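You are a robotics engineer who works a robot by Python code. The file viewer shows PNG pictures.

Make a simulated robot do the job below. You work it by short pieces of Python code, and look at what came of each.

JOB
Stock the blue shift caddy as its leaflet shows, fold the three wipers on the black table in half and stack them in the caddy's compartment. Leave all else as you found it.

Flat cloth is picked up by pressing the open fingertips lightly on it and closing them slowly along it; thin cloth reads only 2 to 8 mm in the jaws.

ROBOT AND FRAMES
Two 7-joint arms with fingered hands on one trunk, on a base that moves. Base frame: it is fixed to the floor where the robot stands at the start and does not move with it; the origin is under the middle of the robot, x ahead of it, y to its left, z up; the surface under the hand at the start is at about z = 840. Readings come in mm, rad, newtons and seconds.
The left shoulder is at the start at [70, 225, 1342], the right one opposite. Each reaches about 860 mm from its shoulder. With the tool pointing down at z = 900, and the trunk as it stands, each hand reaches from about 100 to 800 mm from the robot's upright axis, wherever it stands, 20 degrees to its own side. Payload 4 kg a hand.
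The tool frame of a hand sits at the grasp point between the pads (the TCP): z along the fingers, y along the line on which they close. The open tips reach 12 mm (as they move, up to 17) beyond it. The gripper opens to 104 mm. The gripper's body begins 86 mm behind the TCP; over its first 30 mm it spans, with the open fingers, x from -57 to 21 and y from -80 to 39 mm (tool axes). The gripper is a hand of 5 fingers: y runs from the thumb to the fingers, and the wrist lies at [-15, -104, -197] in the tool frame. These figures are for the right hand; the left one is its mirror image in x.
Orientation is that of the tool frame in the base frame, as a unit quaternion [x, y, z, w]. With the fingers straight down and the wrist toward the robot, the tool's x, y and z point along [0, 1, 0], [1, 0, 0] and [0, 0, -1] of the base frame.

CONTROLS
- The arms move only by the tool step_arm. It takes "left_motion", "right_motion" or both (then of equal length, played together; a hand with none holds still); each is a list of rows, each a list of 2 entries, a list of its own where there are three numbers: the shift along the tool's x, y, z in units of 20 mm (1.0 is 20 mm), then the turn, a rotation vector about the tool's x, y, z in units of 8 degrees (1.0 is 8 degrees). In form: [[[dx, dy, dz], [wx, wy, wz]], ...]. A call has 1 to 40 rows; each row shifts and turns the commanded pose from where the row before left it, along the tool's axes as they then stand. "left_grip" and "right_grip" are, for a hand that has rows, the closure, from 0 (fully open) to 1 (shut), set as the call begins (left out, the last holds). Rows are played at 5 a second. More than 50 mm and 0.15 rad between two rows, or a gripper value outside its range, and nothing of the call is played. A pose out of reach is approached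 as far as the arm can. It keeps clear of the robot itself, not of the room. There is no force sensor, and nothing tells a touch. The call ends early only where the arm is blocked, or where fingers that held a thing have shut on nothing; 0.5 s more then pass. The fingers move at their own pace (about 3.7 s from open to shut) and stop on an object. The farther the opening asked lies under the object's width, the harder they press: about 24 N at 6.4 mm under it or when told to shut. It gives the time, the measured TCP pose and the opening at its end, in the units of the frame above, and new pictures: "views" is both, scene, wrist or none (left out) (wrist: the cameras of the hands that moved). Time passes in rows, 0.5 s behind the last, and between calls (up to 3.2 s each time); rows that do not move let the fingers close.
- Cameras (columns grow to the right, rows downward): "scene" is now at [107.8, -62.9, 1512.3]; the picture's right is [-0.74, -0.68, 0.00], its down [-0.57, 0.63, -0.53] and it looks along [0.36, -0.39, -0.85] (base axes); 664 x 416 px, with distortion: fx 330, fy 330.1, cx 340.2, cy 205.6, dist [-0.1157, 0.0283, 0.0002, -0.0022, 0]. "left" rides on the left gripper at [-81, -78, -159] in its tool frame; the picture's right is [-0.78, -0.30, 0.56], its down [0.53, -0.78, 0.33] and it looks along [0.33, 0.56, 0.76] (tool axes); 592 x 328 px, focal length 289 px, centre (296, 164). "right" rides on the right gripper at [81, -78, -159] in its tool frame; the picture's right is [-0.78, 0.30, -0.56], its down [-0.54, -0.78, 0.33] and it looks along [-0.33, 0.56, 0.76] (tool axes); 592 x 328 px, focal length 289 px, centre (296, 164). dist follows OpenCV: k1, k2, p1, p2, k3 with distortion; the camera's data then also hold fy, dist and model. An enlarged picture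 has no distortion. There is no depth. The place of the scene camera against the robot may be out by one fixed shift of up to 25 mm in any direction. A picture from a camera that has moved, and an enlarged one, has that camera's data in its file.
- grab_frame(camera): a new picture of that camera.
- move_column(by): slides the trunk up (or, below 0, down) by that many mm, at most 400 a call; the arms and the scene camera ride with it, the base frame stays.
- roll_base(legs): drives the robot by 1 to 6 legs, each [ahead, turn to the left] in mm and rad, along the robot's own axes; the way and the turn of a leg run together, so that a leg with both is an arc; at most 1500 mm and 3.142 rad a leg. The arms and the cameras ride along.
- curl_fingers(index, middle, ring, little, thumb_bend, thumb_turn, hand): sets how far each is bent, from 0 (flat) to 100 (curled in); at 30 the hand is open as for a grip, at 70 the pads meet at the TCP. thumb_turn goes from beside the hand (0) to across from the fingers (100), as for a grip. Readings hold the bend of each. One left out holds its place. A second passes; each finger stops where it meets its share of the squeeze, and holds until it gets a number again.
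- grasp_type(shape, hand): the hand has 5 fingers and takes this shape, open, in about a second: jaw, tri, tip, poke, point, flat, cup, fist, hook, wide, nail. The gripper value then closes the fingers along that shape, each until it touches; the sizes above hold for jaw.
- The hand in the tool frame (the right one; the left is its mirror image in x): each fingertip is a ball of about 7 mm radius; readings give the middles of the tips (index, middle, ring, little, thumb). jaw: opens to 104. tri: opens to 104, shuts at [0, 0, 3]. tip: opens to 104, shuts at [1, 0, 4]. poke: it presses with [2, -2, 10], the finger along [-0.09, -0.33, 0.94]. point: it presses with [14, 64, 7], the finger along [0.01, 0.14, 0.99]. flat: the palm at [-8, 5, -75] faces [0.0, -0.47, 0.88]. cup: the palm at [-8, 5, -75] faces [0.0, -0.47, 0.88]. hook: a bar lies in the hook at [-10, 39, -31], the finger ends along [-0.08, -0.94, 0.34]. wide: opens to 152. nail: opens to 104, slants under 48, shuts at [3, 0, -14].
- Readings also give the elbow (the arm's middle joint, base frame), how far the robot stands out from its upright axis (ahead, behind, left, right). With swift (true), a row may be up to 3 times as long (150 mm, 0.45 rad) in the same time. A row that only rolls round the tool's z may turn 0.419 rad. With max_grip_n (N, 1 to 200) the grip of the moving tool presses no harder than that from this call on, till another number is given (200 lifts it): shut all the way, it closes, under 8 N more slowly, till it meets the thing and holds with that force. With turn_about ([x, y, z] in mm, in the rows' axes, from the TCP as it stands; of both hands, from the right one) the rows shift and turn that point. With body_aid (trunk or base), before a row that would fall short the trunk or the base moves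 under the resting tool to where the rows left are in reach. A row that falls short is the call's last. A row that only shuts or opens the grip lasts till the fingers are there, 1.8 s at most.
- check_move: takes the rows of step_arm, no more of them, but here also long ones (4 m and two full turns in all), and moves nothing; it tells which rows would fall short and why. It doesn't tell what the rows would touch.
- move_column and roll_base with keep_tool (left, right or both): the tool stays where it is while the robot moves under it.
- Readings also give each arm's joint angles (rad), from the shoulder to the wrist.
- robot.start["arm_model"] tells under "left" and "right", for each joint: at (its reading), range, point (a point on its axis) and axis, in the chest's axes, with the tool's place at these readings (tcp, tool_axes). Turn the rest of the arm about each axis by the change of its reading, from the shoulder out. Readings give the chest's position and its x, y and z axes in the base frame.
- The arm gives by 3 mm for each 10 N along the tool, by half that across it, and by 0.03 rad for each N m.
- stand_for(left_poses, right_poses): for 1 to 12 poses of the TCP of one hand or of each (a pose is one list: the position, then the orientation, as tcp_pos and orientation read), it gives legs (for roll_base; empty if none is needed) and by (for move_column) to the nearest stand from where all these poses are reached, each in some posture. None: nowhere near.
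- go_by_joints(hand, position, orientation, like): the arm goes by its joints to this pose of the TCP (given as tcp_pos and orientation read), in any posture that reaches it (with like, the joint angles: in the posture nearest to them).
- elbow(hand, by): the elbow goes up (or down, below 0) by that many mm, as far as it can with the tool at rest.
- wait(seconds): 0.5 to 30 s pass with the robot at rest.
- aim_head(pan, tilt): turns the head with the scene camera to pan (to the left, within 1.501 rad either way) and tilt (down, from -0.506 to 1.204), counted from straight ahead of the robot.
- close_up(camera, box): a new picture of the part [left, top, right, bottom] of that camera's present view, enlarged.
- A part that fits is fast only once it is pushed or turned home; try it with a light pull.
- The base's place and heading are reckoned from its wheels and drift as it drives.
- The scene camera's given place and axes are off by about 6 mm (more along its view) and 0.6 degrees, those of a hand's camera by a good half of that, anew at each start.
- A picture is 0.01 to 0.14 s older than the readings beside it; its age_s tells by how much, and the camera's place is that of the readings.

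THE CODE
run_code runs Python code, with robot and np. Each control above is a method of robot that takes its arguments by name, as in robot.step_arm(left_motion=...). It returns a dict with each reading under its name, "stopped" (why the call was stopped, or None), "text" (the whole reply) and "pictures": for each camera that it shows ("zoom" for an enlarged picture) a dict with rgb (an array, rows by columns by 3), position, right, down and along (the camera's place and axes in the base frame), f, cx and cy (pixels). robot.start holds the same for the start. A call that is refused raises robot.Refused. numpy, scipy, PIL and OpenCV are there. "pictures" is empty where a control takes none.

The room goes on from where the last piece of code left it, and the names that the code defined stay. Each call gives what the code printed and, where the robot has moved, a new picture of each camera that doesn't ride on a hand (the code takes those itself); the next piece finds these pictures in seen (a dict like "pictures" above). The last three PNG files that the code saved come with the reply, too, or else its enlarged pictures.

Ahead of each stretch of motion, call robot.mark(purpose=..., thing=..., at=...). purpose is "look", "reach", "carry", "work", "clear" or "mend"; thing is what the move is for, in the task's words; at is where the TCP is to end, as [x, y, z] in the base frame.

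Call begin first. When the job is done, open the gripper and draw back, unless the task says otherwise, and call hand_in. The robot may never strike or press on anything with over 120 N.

Request:
begin()

```text
The code runs in /workdir/runs/start0.
time_s: 0.0
left_tcp_pos: [583.1, -108.6, 1148.4]
left_orientation: [0.707, 0.707, 0.0, 0.0]
left_gripper_width: 103.5
left_shape: jaw
left_bend: [30.0, 30.0, 30.0, 30.0, 30.0, 97.0]
left_fingertips: [[-5.7, 58.0, 3.3], [10.9, 58.6, 3.7], [28.1, 59.8, 0.5], [42.7, 57.2, -18.8], [-0.2, -58.7, 1.7]]
left_joint angles: [1.653, 0.003, -1.663, 1.388, -2.115, 1.395, -1.681]
left_elbow: [399.0, 206.0, 1367.0]
right_tcp_pos: [383.2, -414.6, 1068.3]
right_orientation: [0.707, 0.707, 0.001, -0.001]
right_gripper_width: 103.7
right_shape: jaw
right_bend: [30.0, 30.0, 30.0, 30.0, 30.0, 97.0]
right_fingertips: [[5.2, 58.0, 3.6], [-11.7, 58.3, 4.2], [-28.1, 59.2, -0.5], [-43.0, 56.4, -18.8], [-0.1, -58.5, 1.6]]
right_joint angles: [-0.279, 0.682, 0.592, 2.288, 0.866, -1.538, 0.089]
right_elbow: [17.0, -442.0, 1098.0]
trunk travel left (down, up): [-837.0, 103.0]
robot x, y, heading: [-1.4, 0.1, -0.003]
stands out: [660.0, 270.0, 310.0, 520.0]
chest position: [0.2, -0.3, 1341.8]
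chest axes: [[1.0, 0.0, -0.0002], [0.0, 1.0, 0.0002], [0.0002, -0.0002, 1.0]]
head pan, tilt: [-0.827, 1.014]
at 0 s; pictures: scene
```

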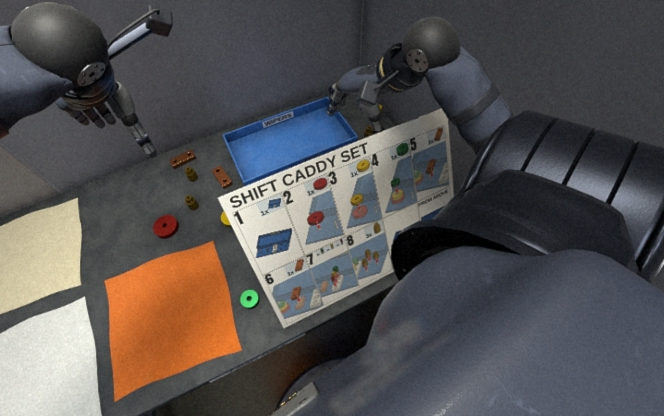

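```python
from PIL import Image
import json
print(robot.start.keys())
print(robot.start['arm_model'])
p=robot.start['pictures']['scene']
print({k:v for k,v in p.items() if k!='rgb'})
r=robot.close_up(camera='scene', box=[210,100,470,340])
z=r['pictures']['zoom']; print(z['rgb'].shape, r['text'])
Image.fromarray(z['rgb']).save('leaf.png')
```

```text
dict_keys(['stopped', 'text', 'time_s', 'left_tcp_pos', 'left_orientation', 'left_gripper_width', 'left_shape', 'left_bend', 'left_fingertips', 'left_joint angles', 'left_elbow', 'right_tcp_pos', 'right_orientation', 'right_gripper_width', 'right_shape', 'right_bend', 'right_fingertips', 'right_joint angles', 'right_elbow', 'trunk travel left (down, up)', 'robot x, y, heading', 'stands out', 'chest position', 'chest axes', 'head pan, tilt', 'pictures', 'arm_model'])
{'left': {'at': [1.65318, 0.00332, -1.66347, 1.38701, -2.11604, 1.39417, -1.68058], 'range': [[-1.15192, 2.96706], [-0.40143, 2.56563], [-2.56563, 2.56563], [0.03491, 2.51327], [-2.86234, 2.86234], [-2.00713, 2.00713], [-3.00197, 3.00197]], 'point': [[69.8, 155.3, 0.0], [69.8, 225.3, 0.0], [168.4, 225.6, 8.2], [398.9, 206.4, 25.4], [437.6, 113.1, 19.9], [478.2, -93.2, 4.1], [511.3, -93.1, -39.8]], 'axis': [[0.0, -1.0, 0.0002], [-0.0825, 0.0002, 0.9966], [-0.9966, -0.0033, -0.0825], [0.0818, 0.0923, -0.9924], [-0.1928, 0.9784, 0.0751], [0.7936, 0.1104, 0.5984], [-0.602, -0.0004, 0.7985]], 'slides': [False, False, False, False, False, False, False], 'tcp': [582.7, -108.1, -193.1], 'tool_axes': [[-0.0009, 1.0, -0.0002], [1.0, 0.0009, 0.0003], [0.0003, -0.0002, -1.0]]}, 'right': {'at': [-0.2789, 0.68312, 0.59114, 2.28795, 0.86551, -1.53764, 0.08971], 'range': [[-1.15192, 2.96706], [-0.40143, 2.56563], [-2.56563, 2.56563], [0.03491, 2.51327], [-2.86234, 2.86234], [-2.00713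, 2.00713], [-3.00197, 3.00197]], 'point': [[69.8, -154.7, 0.1], [69.8, -224.7, 0.1], [48.7, -287.2, -73.7], [17.2, -441.7, -243.7], [106.6, -448.1, -196.7], [278.4, -429.3, -75.9], [311.5, -429.2, -119.9]], 'axis': [[0.0, -1.0, 0.0002], [-0.9614, 0.0001, 0.2752], [-0.2135, -0.6313, -0.7456], [-0.3916, -0.6439, 0.6573], [0.8148, 0.0892, 0.5728], [0.0716, -0.996, 0.0533], [0.602, 0.0006, -0.7985]], 'slides': [False, False, False, False, False, False, False], 'tcp': [382.9, -414.1, -273.2], 'tool_axes': [[-0.0001, 1.0, 0.0006], [1.0, 0.0001, 0.0002], [0.0002, 0.0006, -1.0]]}}
{'position': array([ 107.8,  -62.9, 1512.3]), 'right': array([-0.7366, -0.6763,  0.    ]), 'down': array([-0.5745,  0.6257, -0.5276]), 'along': array([ 0.3569, -0.3886, -0.8495]), 'f': 330.0, 'cx': 340.2, 'cy': 205.6, 'fy': 330.1, 'dist': array([-0.1157,  0.0283,  0.0002, -0.0022,  0.    ]), 'model': 'radial', 'age_s': 0.086}
(415, 664, 3) 1.67 times; it has an f, cx and cy of its own
at 0 s; pictures: leaf.png
```

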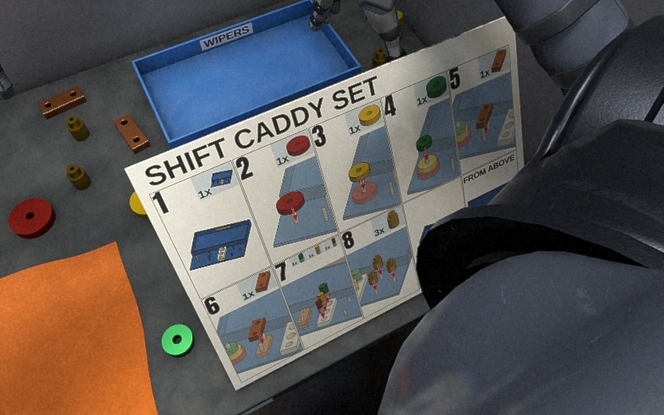

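```python
def zoom(box,name,cam='scene',scale=1.5):
    r=robot.close_up(camera=cam, box=box)
    z=r['pictures']['zoom']
    im=Image.fromarray(z['rgb'])
    im=im.resize((int(im.width*scale),int(im.height*scale)),Image.LANCZOS)
    im.save(name)
    return z
z=zoom([230,185,340,265],'a.png')
z=zoom([335,135,455,225],'b.png')
z=zoom([260,240,395,325],'c.png')
```

```text
at 0 s; pictures: a.png, b.png, c.png
```

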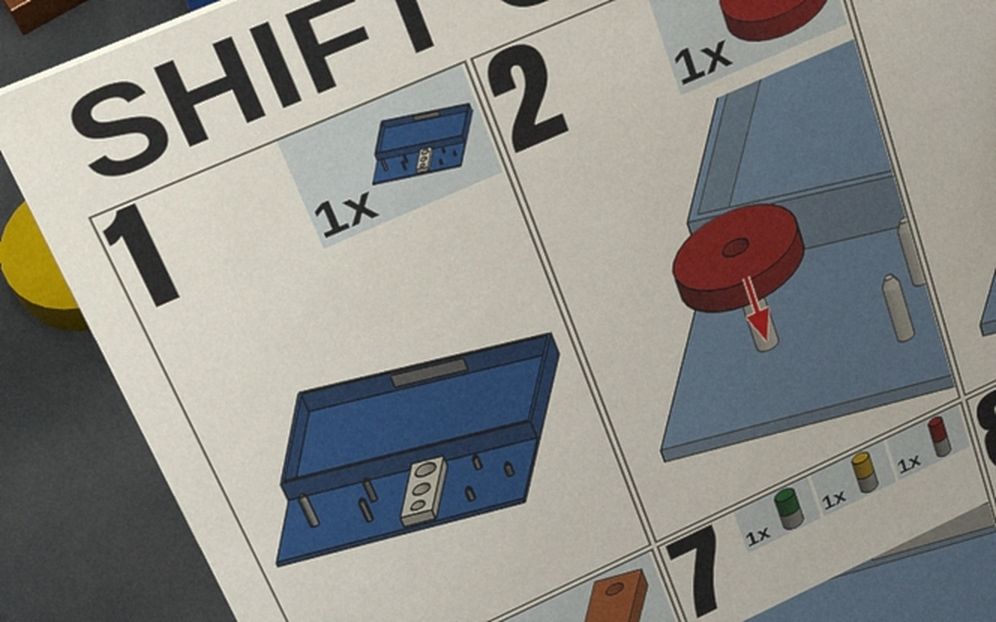

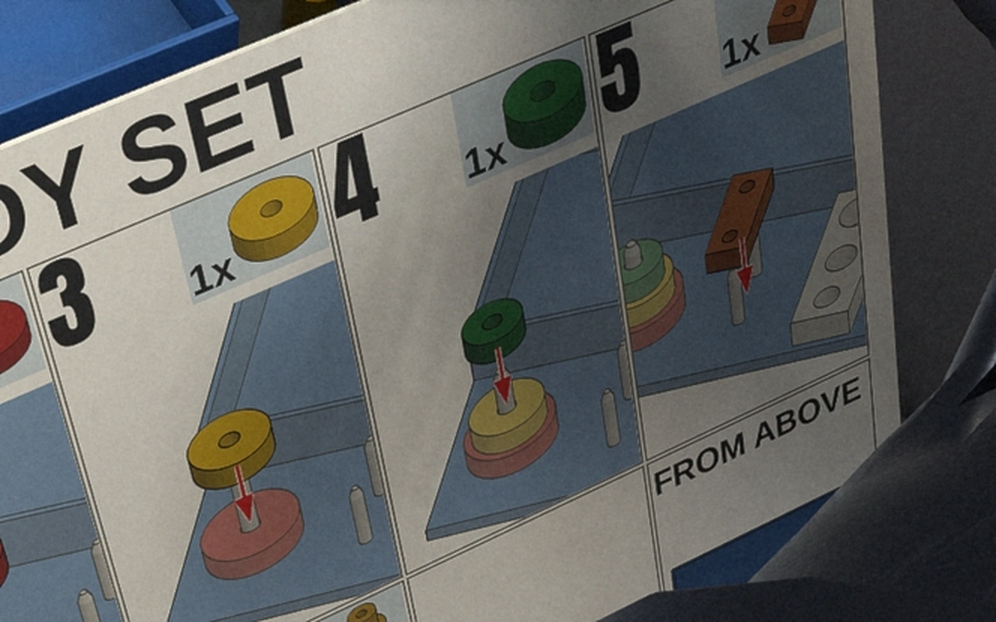

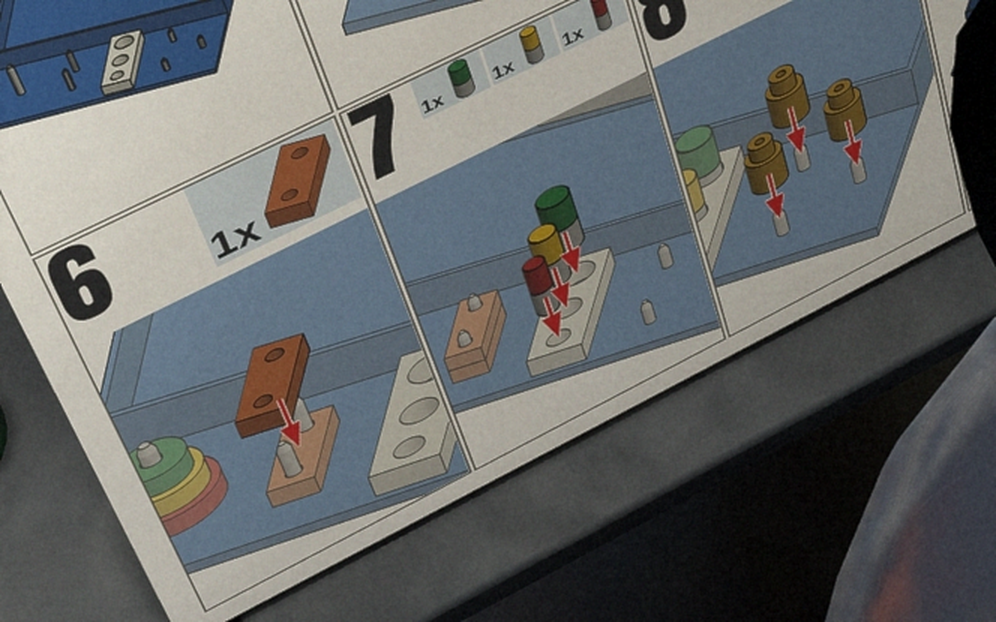

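```python
def grab(cam,name=None,scale=1.6):
    r=robot.grab_frame(camera=cam)
    p=r['pictures'][cam]
    if name:
        im=Image.fromarray(p['rgb']); im=im.resize((int(im.width*scale),int(im.height*scale)),Image.LANCZOS); im.save(name)
    return p
pl=grab('left','a.png'); pr=grab('right','b.png'); ps=grab('scene','c.png')
for p in (pl,pr): print({k:v for k,v in p.items() if k!='rgb'})
```

```text
{'position': array([ 504.4, -191.5, 1307.7]), 'right': array([-0.2952, -0.7761, -0.5571]), 'down': array([-0.7765,  0.5346, -0.3334]), 'along': array([ 0.5567,  0.3342, -0.7606]), 'f': 289.2, 'cx': 296.0, 'cy': 164.0, 'age_s': 0.094}
{'position': array([ 305. , -333.2, 1227.4]), 'right': array([ 0.2951, -0.7767,  0.5564]), 'down': array([-0.7767, -0.5342, -0.3338]), 'along': array([ 0.5564, -0.3337, -0.7609]), 'f': 289.2, 'cx': 296.0, 'cy': 164.0, 'age_s': 0.113}
at 0 s; pictures: a.png, b.png, c.png
```

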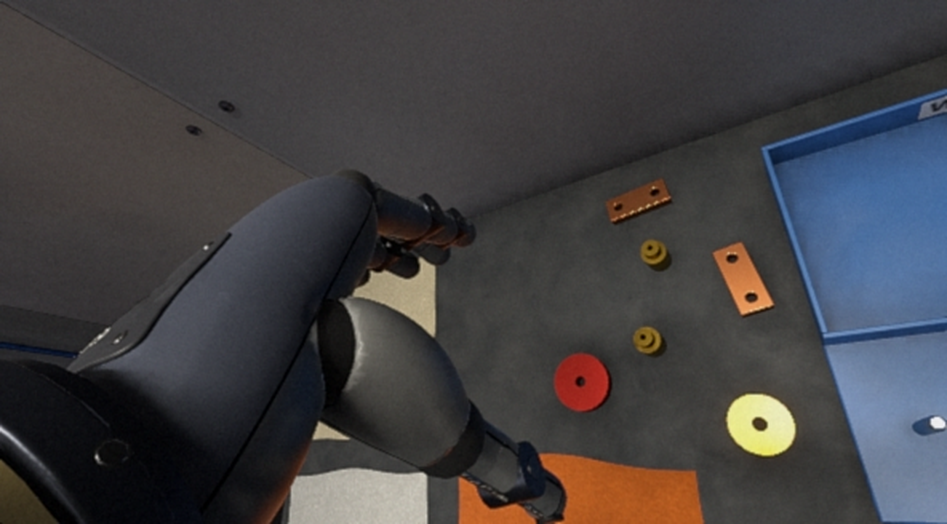

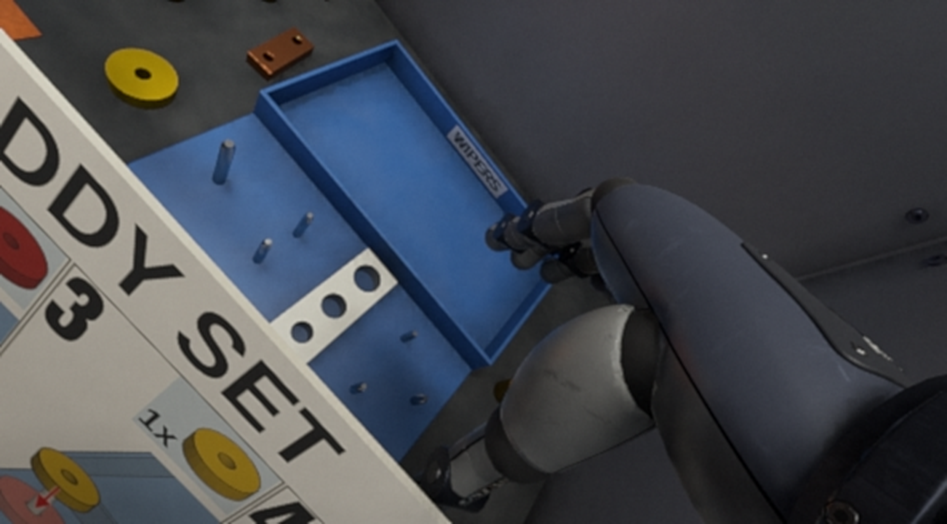

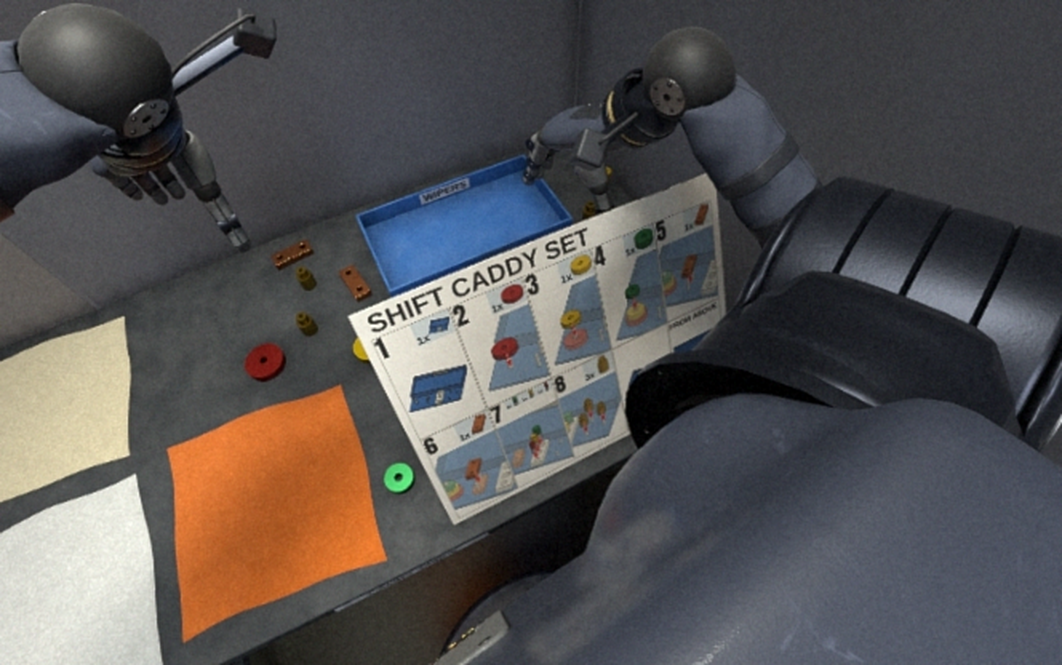

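```python
import cv2
from scipy.spatial.transform import Rotation as Rot, Slerp
np.set_printoptions(precision=1,suppress=True,linewidth=160)
def ray(p,u,v):
    if 'dist' in p and p.get('dist') is not None and np.any(p['dist']):
        K=np.array([[p['f'],0,p['cx']],[0,p.get('fy',p['f']),p['cy']],[0,0,1]])
        x,y=cv2.undistortPointsIter(np.array([[[u,v]]],float),K,np.array(p['dist']),None,None,(3,100,1e-9))[0,0]
    else:
        x=(u-p['cx'])/p['f']; y=(v-p['cy'])/p.get('fy',p['f'])
    d=np.array(p['along'])+x*np.array(p['right'])+y*np.array(p['down'])
    return np.array(p['position'],float), d/np.linalg.norm(d)
def onz(p,u,v,z=840):
    o,d=ray(p,u,v); return o+d*(z-o[2])/d[2]
def proj(p,X):
    X=np.atleast_2d(np.array(X,float))-np.array(p['position'])
    c=np.stack([X@np.array(p['right']),X@np.array(p['down']),X@np.array(p['along'])],1)
    K=np.array([[p['f'],0,p['cx']],[0,p.get('fy',p['f']),p['cy']],[0,0,1]])
    dist=np.array(p['dist']) if p.get('dist') is not None else np.zeros(5)
    return cv2.projectPoints(c,np.zeros(3),np.zeros(3),K,dist)[0][:,0]
def tri(obs):
    A=np.zeros((3,3));b=np.zeros(3);R=[]
    for p,u,v in obs:
        o,d=ray(p,u,v); M=np.eye(3)-np.outer(d,d); A+=M; b+=M@o; R.append((o,M))
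    X=np.linalg.solve(A,b)
    return X,[round(float(np.linalg.norm(M@(X-o))),1) for o,M in R]
s=1.6
for n,(u,v) in dict(red=(264,361),green=(398,477),yel=(362,349),bar1=(293,254),bar2=(355,282),b1=(306,279),b2=(306,323),b3=(590,208),yp=(608,172),
   o1=(168,449),o2=(341,386),o3=(386,560),o4=(184,641),be1=(125,317),be2=(130,455),w1=(136,476),leafBL=(455,524),tf1=(335,610),tf2=(600,468),c1=(358,215),c2=(525,157)).items():
    print(n,onz(ps,u/s,v/s))
print('red',tri([(ps,264/s,360/s),(pl,580/s,381/s)]))
print('bar2',tri([(ps,355/s,281/s),(pl,742/s,278/s),(pr,280/s,49/s)]))
print('yel',tri([(pl,760/s,424/s),(pr,143/s,73/s)]))
print('corner',tri([(ps,357/s,214/s),(pl,763/s,148/s),(pr,396/s,41/s)]))
print('corner',tri([(pl,824/s,336/s),(pr,261/s,91/s)]))
print('peg',tri([(pl,938/s,423/s),(pr,229/s,144/s)]))
```

```text
red [659.1 -47.5 840. ]
green [377.1 -76.3 840. ]
yel [ 565.5 -162.1  840. ]
bar1 [ 804.1 -193.2  840. ]
bar2 [ 674.9 -230.   840. ]
b1 [ 741.2 -178.5  840. ]
b2 [ 668.1 -130.1  840. ]
b3 [ 500.6 -609.8  840. ]
yp [ 535.8 -705.   840. ]
o1 [641.  125.1 840. ]
o2 [ 539.  -103.9  840. ]
o3 [308.7   0.4 840. ]
o4 [409.3 228.2 840. ]
be1 [907.5  73.2 840. ]
be2 [673.9 169.4 840. ]
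w1 [638.9 176.7 840. ]
leafBL [279.4 -86.7 840. ]
tf1 [308.6  79.  840. ]
tf2 [ 193.1 -262.9  840. ]
c1 [ 793.  -322.6  840. ]
c2 [ 678.4 -630.1  840. ]
red (array([639.9, -52.8, 860.9]), [4.7, 4.7])
bar2 (array([ 652.6, -228.6,  861.9]), [5.4, 3.4, 2.5])
yel (array([ 541.7, -176.6,  863.1]), [0.2, 0.2])
corner (array([ 738.1, -305.9,  888.8]), [6.7, 3.5, 3.4])
corner (array([ 575.8, -248.9,  886.2]), [0.1, 0.1])
peg (array([ 501.8, -263.3,  909.2]), [0.2, 0.2])
at 0 s; pictures: none, as the robot has not moved
```

```python
robot.mark(purpose='look',thing='the three wipers on the black table',at=[583,-108,1148])
r=robot.aim_head(pan=0.15,tilt=0.95)
ps2=r['pictures']['scene']
print(r['text'])
def save(p,name,scale=1.6):
    im=Image.fromarray(p['rgb']); im=im.resize((int(im.width*scale),int(im.height*scale)),Image.LANCZOS); im.save(name)
save(ps2,'a.png')
print({k:v for k,v in ps2.items() if k!='rgb'})
```

```text
time_s: 1.6
left_tcp_pos: [583.1, -108.6, 1148.4]
left_orientation: [0.706, 0.708, 0.0, 0.0]
left_gripper_width: 103.5
left_shape: jaw
left_bend: [30.0, 30.0, 30.0, 30.0, 30.0, 97.0]
left_fingertips: [[-5.7, 58.0, 3.3], [10.9, 58.6, 3.7], [28.1, 59.8, 0.5], [42.7, 57.2, -18.8], [-0.2, -58.7, 1.7]]
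left_joint angles: [1.653, 0.003, -1.663, 1.388, -2.115, 1.395, -1.681]
left_elbow: [399.0, 206.0, 1367.0]
right_tcp_pos: [383.2, -414.6, 1068.3]
right_orientation: [0.707, 0.707, 0.001, -0.001]
right_gripper_width: 103.7
right_shape: jaw
right_bend: [30.0, 30.0, 30.0, 30.0, 30.0, 97.0]
right_fingertips: [[5.2, 58.0, 3.6], [-11.7, 58.3, 4.2], [-28.1, 59.2, -0.5], [-43.0, 56.4, -18.8], [-0.1, -58.5, 1.6]]
right_joint angles: [-0.279, 0.682, 0.592, 2.288, 0.866, -1.538, 0.089]
right_elbow: [17.0, -442.0, 1098.0]
trunk travel left (down, up): [-837.0, 103.0]
robot x, y, heading: [-1.4, 0.1, -0.003]
stands out: [660.0, 270.0, 310.0, 520.0]
chest position: [0.2, -0.3, 1341.8]
chest axes: [[1.0, 0.0, -0.0001], [0.0, 1.0, 0.0002], [0.0001, -0.0002, 1.0]]
head pan, tilt: [0.15, 0.948]
{'position': array([ 140. ,   13.3, 1518.2]), 'right': array([ 0.2, -1. , -0. ]), 'down': array([-0.8, -0.1, -0.6]), 'along': array([ 0.6,  0.1, -0.8]), 'f': 330.0, 'cx': 340.2, 'cy': 205.6, 'fy': 330.1, 'dist': array([-0.1,  0. ,  0. , -0. ,  0. ]), 'model': 'radial', 'age_s': 0.104}
at 2 s; pictures: scene, a.png
```

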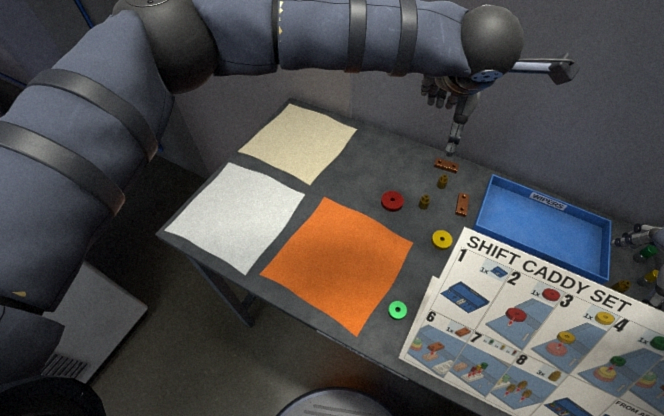

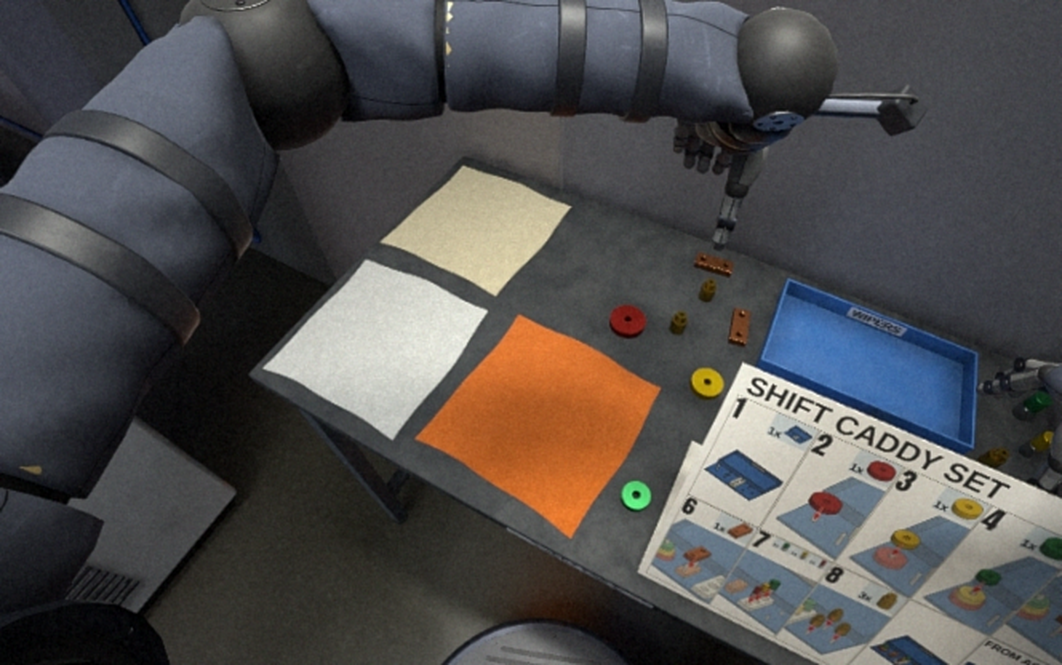

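```python
zA=zoom([370,145,490,260],'a.png')
zW=zoom([150,90,420,345],'w.png')
zB=zoom([570,215,664,310],'b.png')
robot.mark(purpose='look',thing='the leaflet and the parts right of the caddy',at=[383,-414,1068])
r=robot.aim_head(pan=-0.55,tilt=1.1)
ps3=r['pictures']['scene']
save(ps3,'c.png')
```

```text
at 3 s; pictures: scene, w.png, b.png, c.png
```

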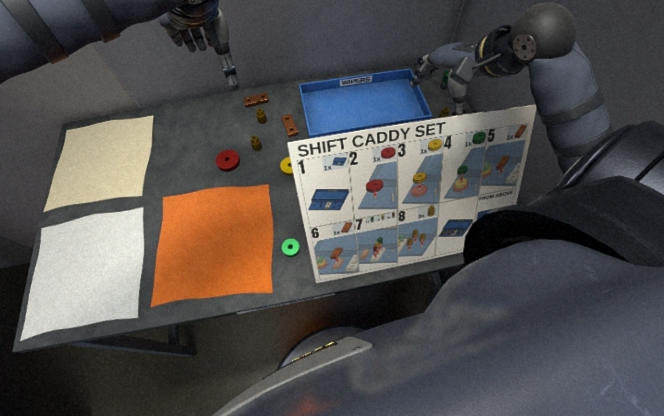

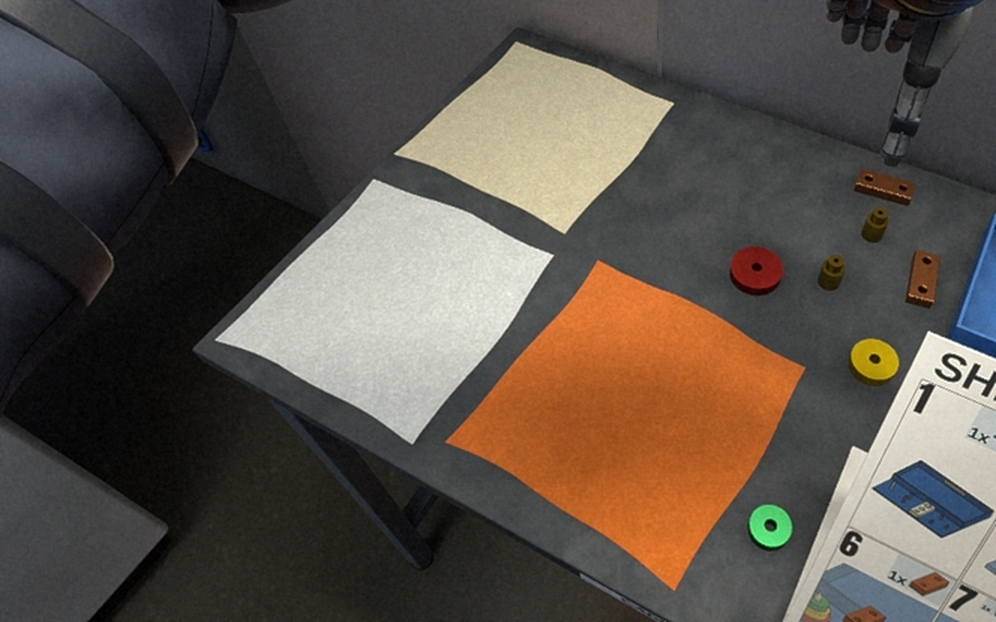

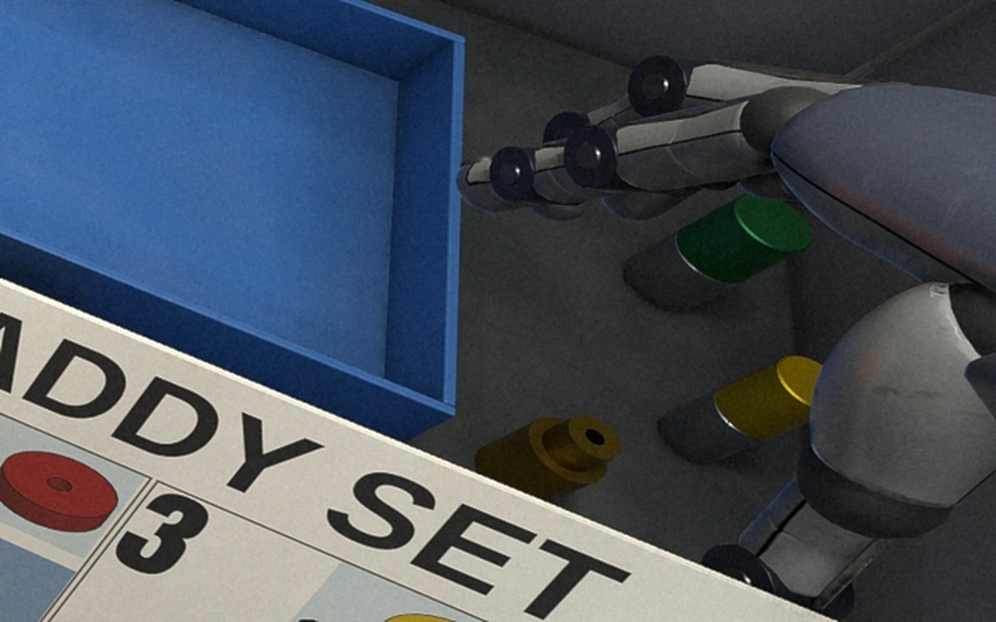

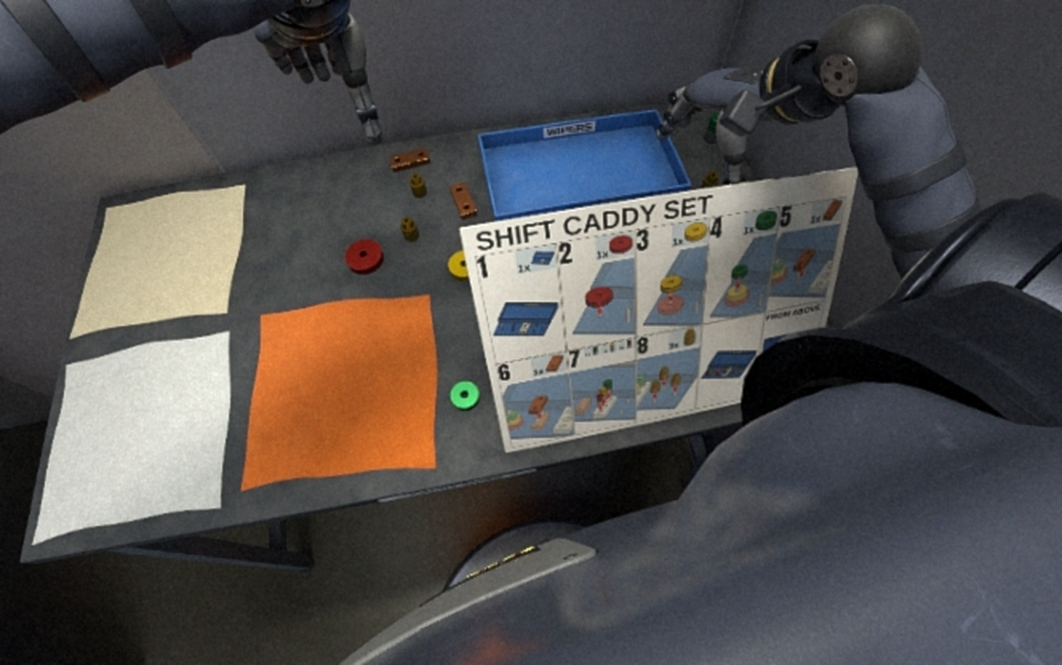

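```python
z=zoom([420,185,530,260],'a.png')
z=zoom([350,205,410,270],'b.png')
z=zoom([210,80,310,185],'c.png')
s=1.6
print('leafTL',tri([(ps,348/s,316/s),(ps2,743/s,363/s),(ps3,459/s,227/s)]))
print('leafTR',tri([(ps,709/s,174/s),(ps3,856/s,168/s)]))
print('leafBL',tri([(ps,455/s,524/s),(ps2,639/s,573/s),(ps3,506/s,452/s)]))
print('o3',tri([(ps,386/s,560/s),(ps2,571/s,539/s),(ps3,436/s,468/s)]))
print('o2',tri([(ps,341/s,386/s),(ps2,661/s,388/s),(ps3,430/s,295/s),(pl,697/s,471/s),(pr,42/s,37/s)]))
for n,(u,v) in dict(tFL=(249,377),tBL=(462,157),tback=(575,197),tback2=(790,277),tfront=(638,590),leafback=(692,441)).items():
    print(n,onz(ps2,u/s,v/s,845))
for n,(u,v) in dict(tFL=(22,560),tBL=(101,198),tback=(300,158),tback2=(480,128),tfront=(700,430),BL=(506,452)).items():
    print(n,onz(ps3,u/s,v/s,845))
```

```text
leafTL (array([ 430.9, -136.7, 1095. ]), [0.8, 1.7, 1.0])
leafTR (array([ 258.5, -469.7, 1157.4]), [0.3, 0.3])
leafBL (array([284.9, -86.3, 815.8]), [1.4, 2.0, 1.4])
o3 (array([316. ,   3.7, 811. ]), [1.5, 1.9, 0.4])
o2 (array([ 535.9, -105. ,  841. ]), [2.4, 6.8, 3.3, 9.3, 3.2])
tFL [461.2 516.1 845. ]
tBL [1028.1  321.8  845. ]
tback [936.1  74.3 845. ]
tback2 [ 791.7 -320.7  845. ]
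tfront [257.4 -81.6 845. ]
leafback [ 459.9 -144.3  845. ]
tFL [466.4 510.4 845. ]
tBL [1029.7  313.   845. ]
tback [911.6 -27.1 845. ]
tback2 [ 803.6 -328.1  845. ]
tfront [ 171.3 -311.4  845. ]
BL [278.9 -83.8 845. ]
at 3 s; pictures: a.png, b.png, c.png
```

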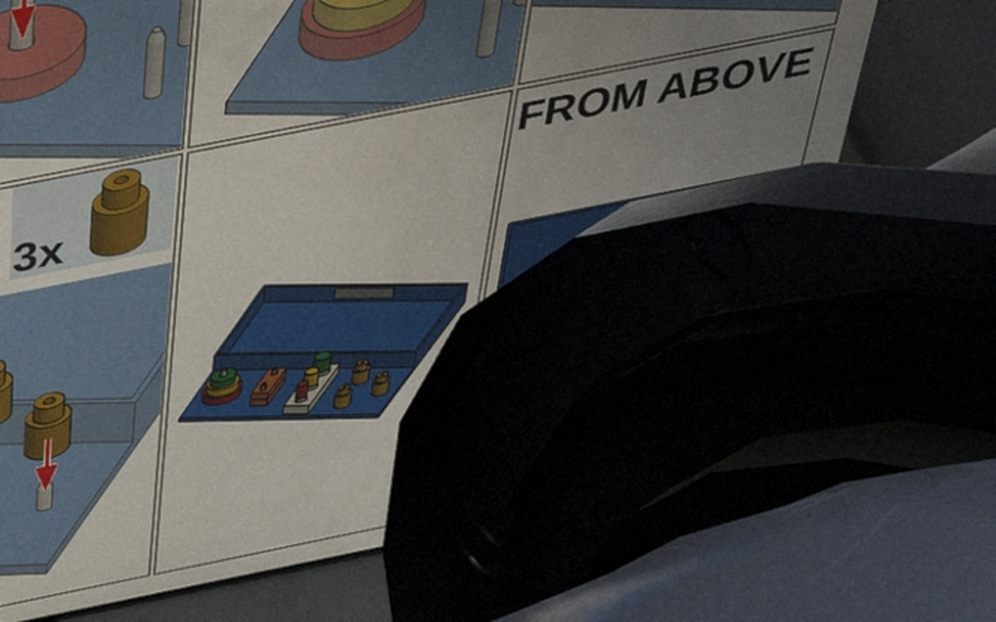

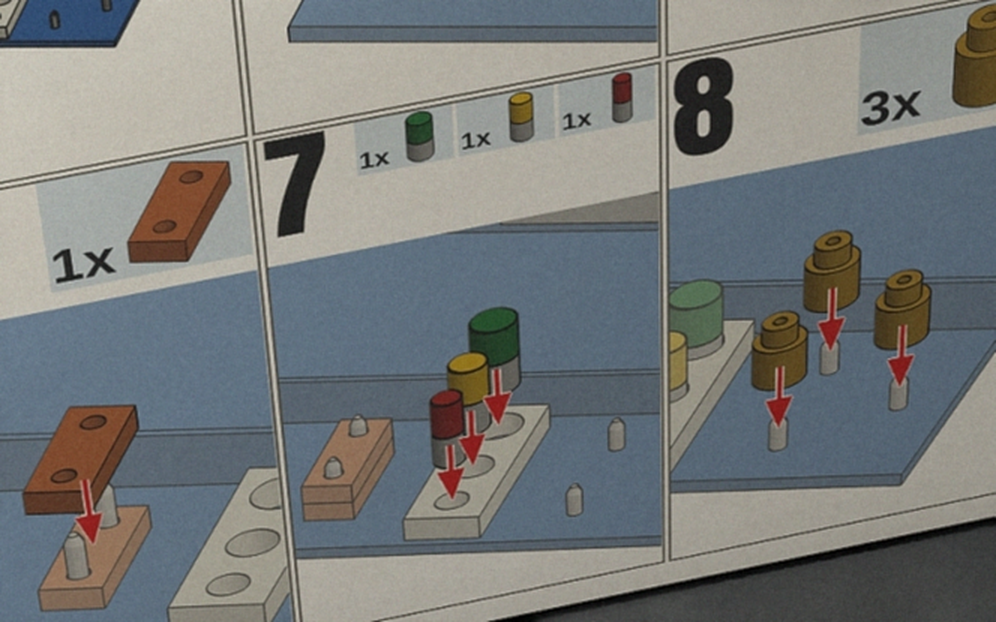

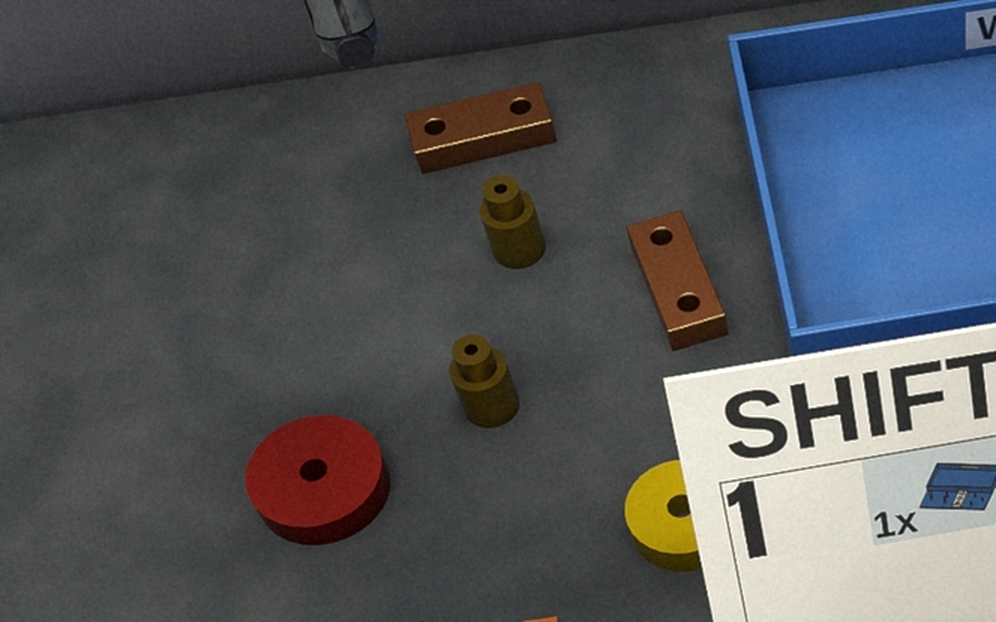

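```python
def plane(p,a,b):
    o,d1=ray(p,*a); o,d2=ray(p,*b); n=np.cross(d1,d2); n/=np.linalg.norm(n); return n,n@o
n1,c1=plane(pr,(0,28/s),(448/s,522/s))
for p,a,b in [(ps3,(459/s,227/s),(856/s,168/s)),(ps,(348/s,316/s),(709/s,174/s))]:
    for q in (a,b):
        o,d=ray(p,*q); t=(c1-n1@o)/(n1@d); print(o+t*d)
O=np.array([463,513.]); A=np.array([.944,-.331]); B=np.array([-.331,-.944])
def ab(X): return np.array([(X[:2]-O)@A,(X[:2]-O)@B,X[2]])
o,d=ray(ps3,459/s,227/s)
for z in (1000,1020,1040,1060,1080,1100): print(ab(o+d*(z-o[2])/d[2]))
zr=zoom([0,0,300,328],'a.png','right')
zr2=zoom([100,50,330,300],'b.png','right')
zl=zoom([330,90,592,328],'c.png','left')
```

```text
[ 414.7 -131.6 1117.7]
[ 273.4 -515.4 1120.2]
[ 414.1 -133.4 1117.5]
[ 274.5 -512.2 1120.5]
[ 262.5  620.5 1000. ]
[ 246.4  621.2 1020. ]
[ 230.3  621.9 1040. ]
[ 214.2  622.5 1060. ]
[ 198.1  623.2 1080. ]
[ 182.   623.9 1100. ]
at 3 s; pictures: a.png, b.png, c.png
```

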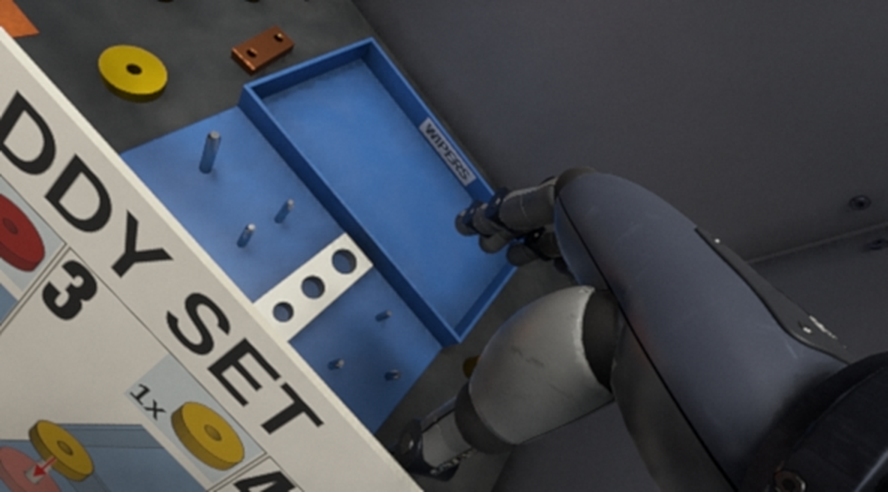

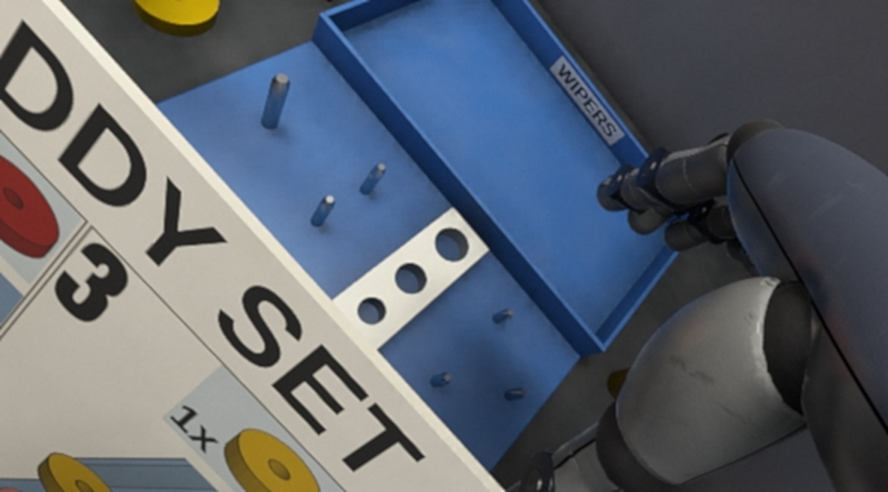

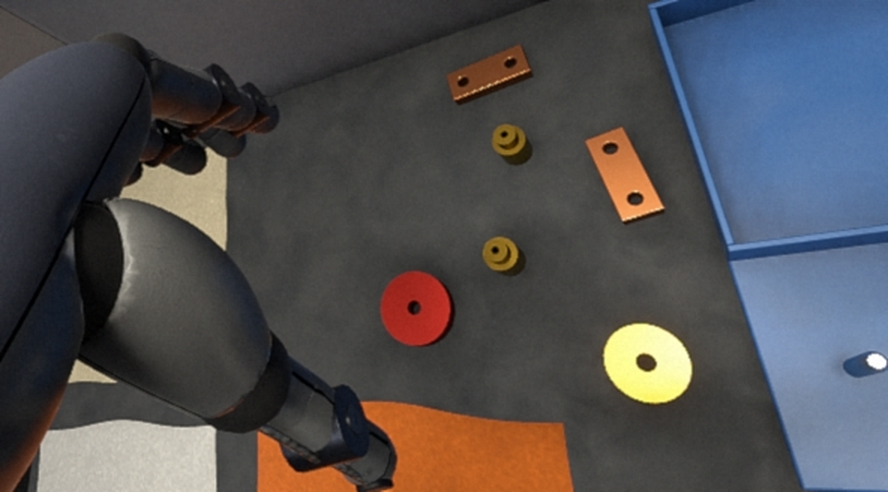

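```python
for p,u,v in [(ps2,255,240),(ps2,332,283),(ps3,2,428),(ps3,52,421)]:
    print('floor',ab(onz(p,u/s,v/s,0)))
# wall corner
n1,c1=plane(pr,(790/s,277/s),(940/s,246/s)); print(n1*100)
for p,u,v in [(ps,580,5),(ps,578,90),(ps3,745,5),(ps3,722,85)]:
    o,d=ray(p,u/s,v/s); t=(c1-n1@o)/(n1@d); print('corner',ab(o+t*d))
print('right table edge',ab(onz(zB,792/1.5,260/1.5,845)),ab(onz(zB,797/1.5,350/1.5,845)))
print('green',ab(onz(zB,660/1.5,275/1.5,845)),'yel',ab(onz(zB,695/1.5,432/1.5,845)),'bush',ab(onz(zB,505/1.5,465/1.5,845)))
print('pl wall line',ab(onz(pl,480/s,215/s,845)),ab(onz(pl,940/s,58/s,845)))
z=zoom([300,0,592,328],'a.png','right')
g=pr['rgb'].astype(float)/255; Image.fromarray((np.clip(g*1.8,0,1)**0.7*255).astype('uint8')).resize((1184,656),Image.LANCZOS).save('b.png')
g=ps3['rgb'].astype(float)/255; Image.fromarray((np.clip(g*1.8,0,1)**0.7*255).astype('uint8')).resize((1328,832),Image.LANCZOS).save('c.png')
```

```text
floor [  660.3 -1217.8     0. ]
floor [ 632.2 -755.5   -0. ]
floor [ 621.8 -974.2    0. ]
floor [ 612.6 -804.6    0. ]
[-78.4 -61.5  -8.4]
corner [ 893.  1308.1  931.3]
corner [ 472.3 1049.8 1035.2]
corner [ 587.5 1123.4 1034.9]
corner [ 410.1 1009.7 1031.5]
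right table edge [ 522.8 1118.6  845. ] [ 480.1 1117.3  845. ]
green [ 491.6 1073.3  845. ] yel [ 425.1 1081.9  845. ] bush [ 378.5 1020.6  845. ]
pl wall line [592.3 359.6 845. ] [585.3 827.2 845. ]
at 3 s; pictures: a.png, b.png, c.png
```

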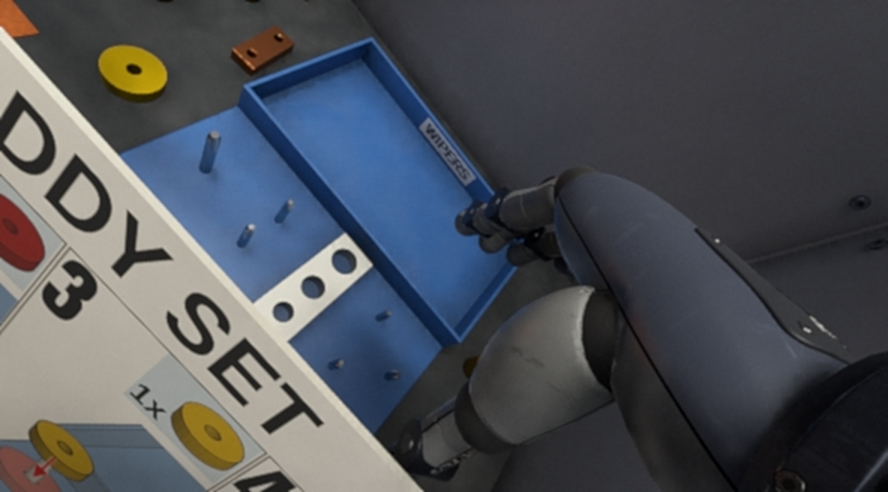

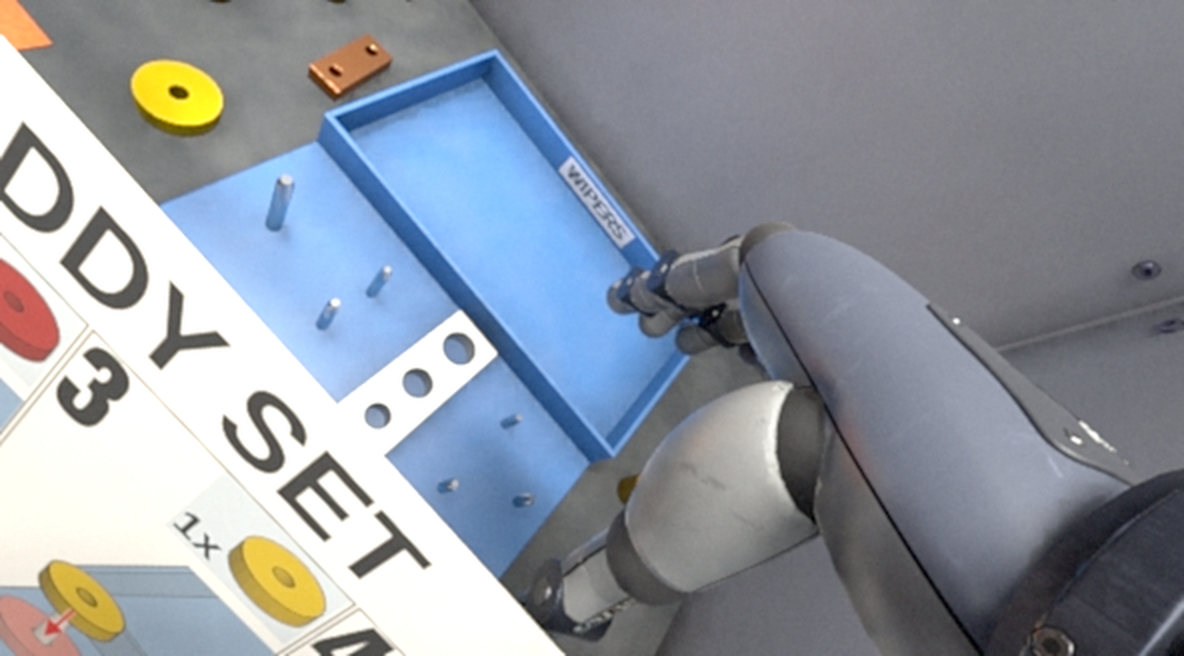

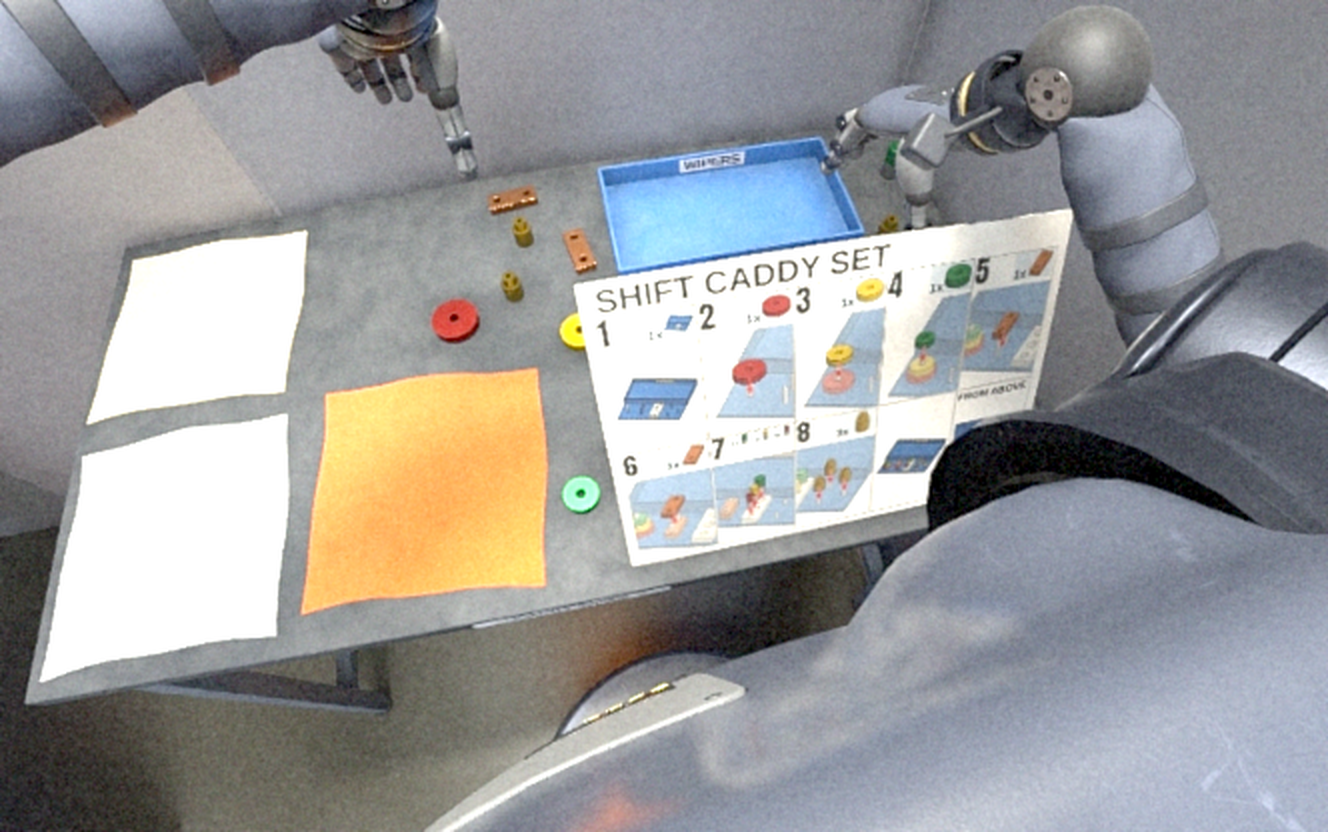

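```python
AM=robot.start['arm_model']
def rodr(a,t):
    a=np.array(a,float); a/=np.linalg.norm(a); K=np.array([[0,-a[2],a[1]],[a[2],0,-a[0]],[-a[1],a[0],0]])
    return np.eye(3)+np.sin(t)*K+(1-np.cos(t))*K@K
def fk(h,q):
    m=AM[h]; R=np.eye(3); t=np.zeros(3); P=[];Ax=[]
    for i in range(7):
        p=np.array(m['point'][i]); a=np.array(m['axis'][i])
        P.append(R@p+t); Ax.append(R@a)
        Ri=rodr(a,q[i]-m['at'][i]); t=R@(p-Ri@p)+t; R=R@Ri
    tcp=R@np.array(m['tcp'])+t; T=R@np.array(m['tool_axes']).T
    return tcp,T,np.array(P),np.array(Ax)
for h in ('left','right'):
    tcp,T,P,Ax=fk(h,robot.start[h+'_joint angles']); print(tcp,P[[1,3,5]],np.round(T,2))
    t0,T0,P0,A0=fk(h,np.zeros(7)); print('zero',t0,P0,A0)
for u,v in [(590,550),(540,540),(680,500),(430,600)]:
    print('chest silhouette at table height',onz(ps3,u/s,v/s,840), onz(ps3,u/s,v/s,1200))
for u,v in [(450,662),(550,620),(660,662)]:
    print('base',onz(ps2,u/s,v/s,300),onz(ps2,u/s,v/s,200))
print('leg',ab(onz(ps2,400/s,522/s,0)))
```

```text
[ 582.  -108.4 -193.2] [[ 69.8 225.3  -0. ]
 [398.9 206.3  25.3]
 [477.8 -93.4   4.1]] [[ 0.  1. -0.]
 [ 1. -0.  0.]
 [ 0. -0. -1.]]
zero [  34.8  210.  -860.4] [[  69.8  155.3    0. ]
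 [  69.8  225.3   -0. ]
 [  69.9  225.3  -99. ]
 [  90.   225.2 -330. ]
 [  70.   225.1 -429.2]
 [  70.   225.1 -640. ]
 [  70.1  225.1 -695. ]] [[ 0. -1.  0.]
 [ 1.  0.  0.]
 [-0.  0.  1.]
 [ 0. -1.  0.]
 [-0.  0.  1.]
 [-0. -1.  0.]
 [-0.  0.  1.]]
[ 382.7 -414.1 -273.3] [[  69.8 -224.7    0.1]
 [  17.1 -441.4 -243.9]
 [ 278.2 -429.4  -76. ]] [[-0.  1.  0.]
 [ 1.  0.  0.]
 [ 0.  0. -1.]]
zero [  34.6 -209.8 -860.4] [[  69.8 -154.7    0.1]
 [  69.8 -224.7    0.1]
 [  69.8 -224.7  -98.9]
 [  89.8 -224.8 -329.9]
 [  69.8 -224.8 -429.1]
 [  69.8 -224.9 -639.9]
 [  69.8 -224.8 -695. ]] [[ 0. -1.  0.]
 [-1.  0. -0.]
 [ 0. -0. -1.]
 [-0. -1.  0.]
 [ 0. -0. -1.]
 [ 0. -1.  0.]
 [ 0.  0. -1.]]
chest silhouette at table height [ 125.1 -110.   840. ] [ 120.2  -72.5 1200. ]
chest silhouette at table height [166.2 -65.5 840. ] [ 139.  -52. 1200.]
chest silhouette at table height [ 114.5 -236.6  840. ] [ 115.3 -130.5 1200. ]
chest silhouette at table height [174.3  77.7 840. ] [ 142.8   13.7 1200. ]
base [156.8 207.8 300. ] [158.2 223.8 200. ]
base [267.1  20.1 300. ] [277.5  20.6 200. ]
base [ 218.4 -212.8  300. ] [ 224.8 -231.4  200. ]
leg [30.7 22.1  0. ]
at 3 s; pictures: none, as the robot has not moved
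```

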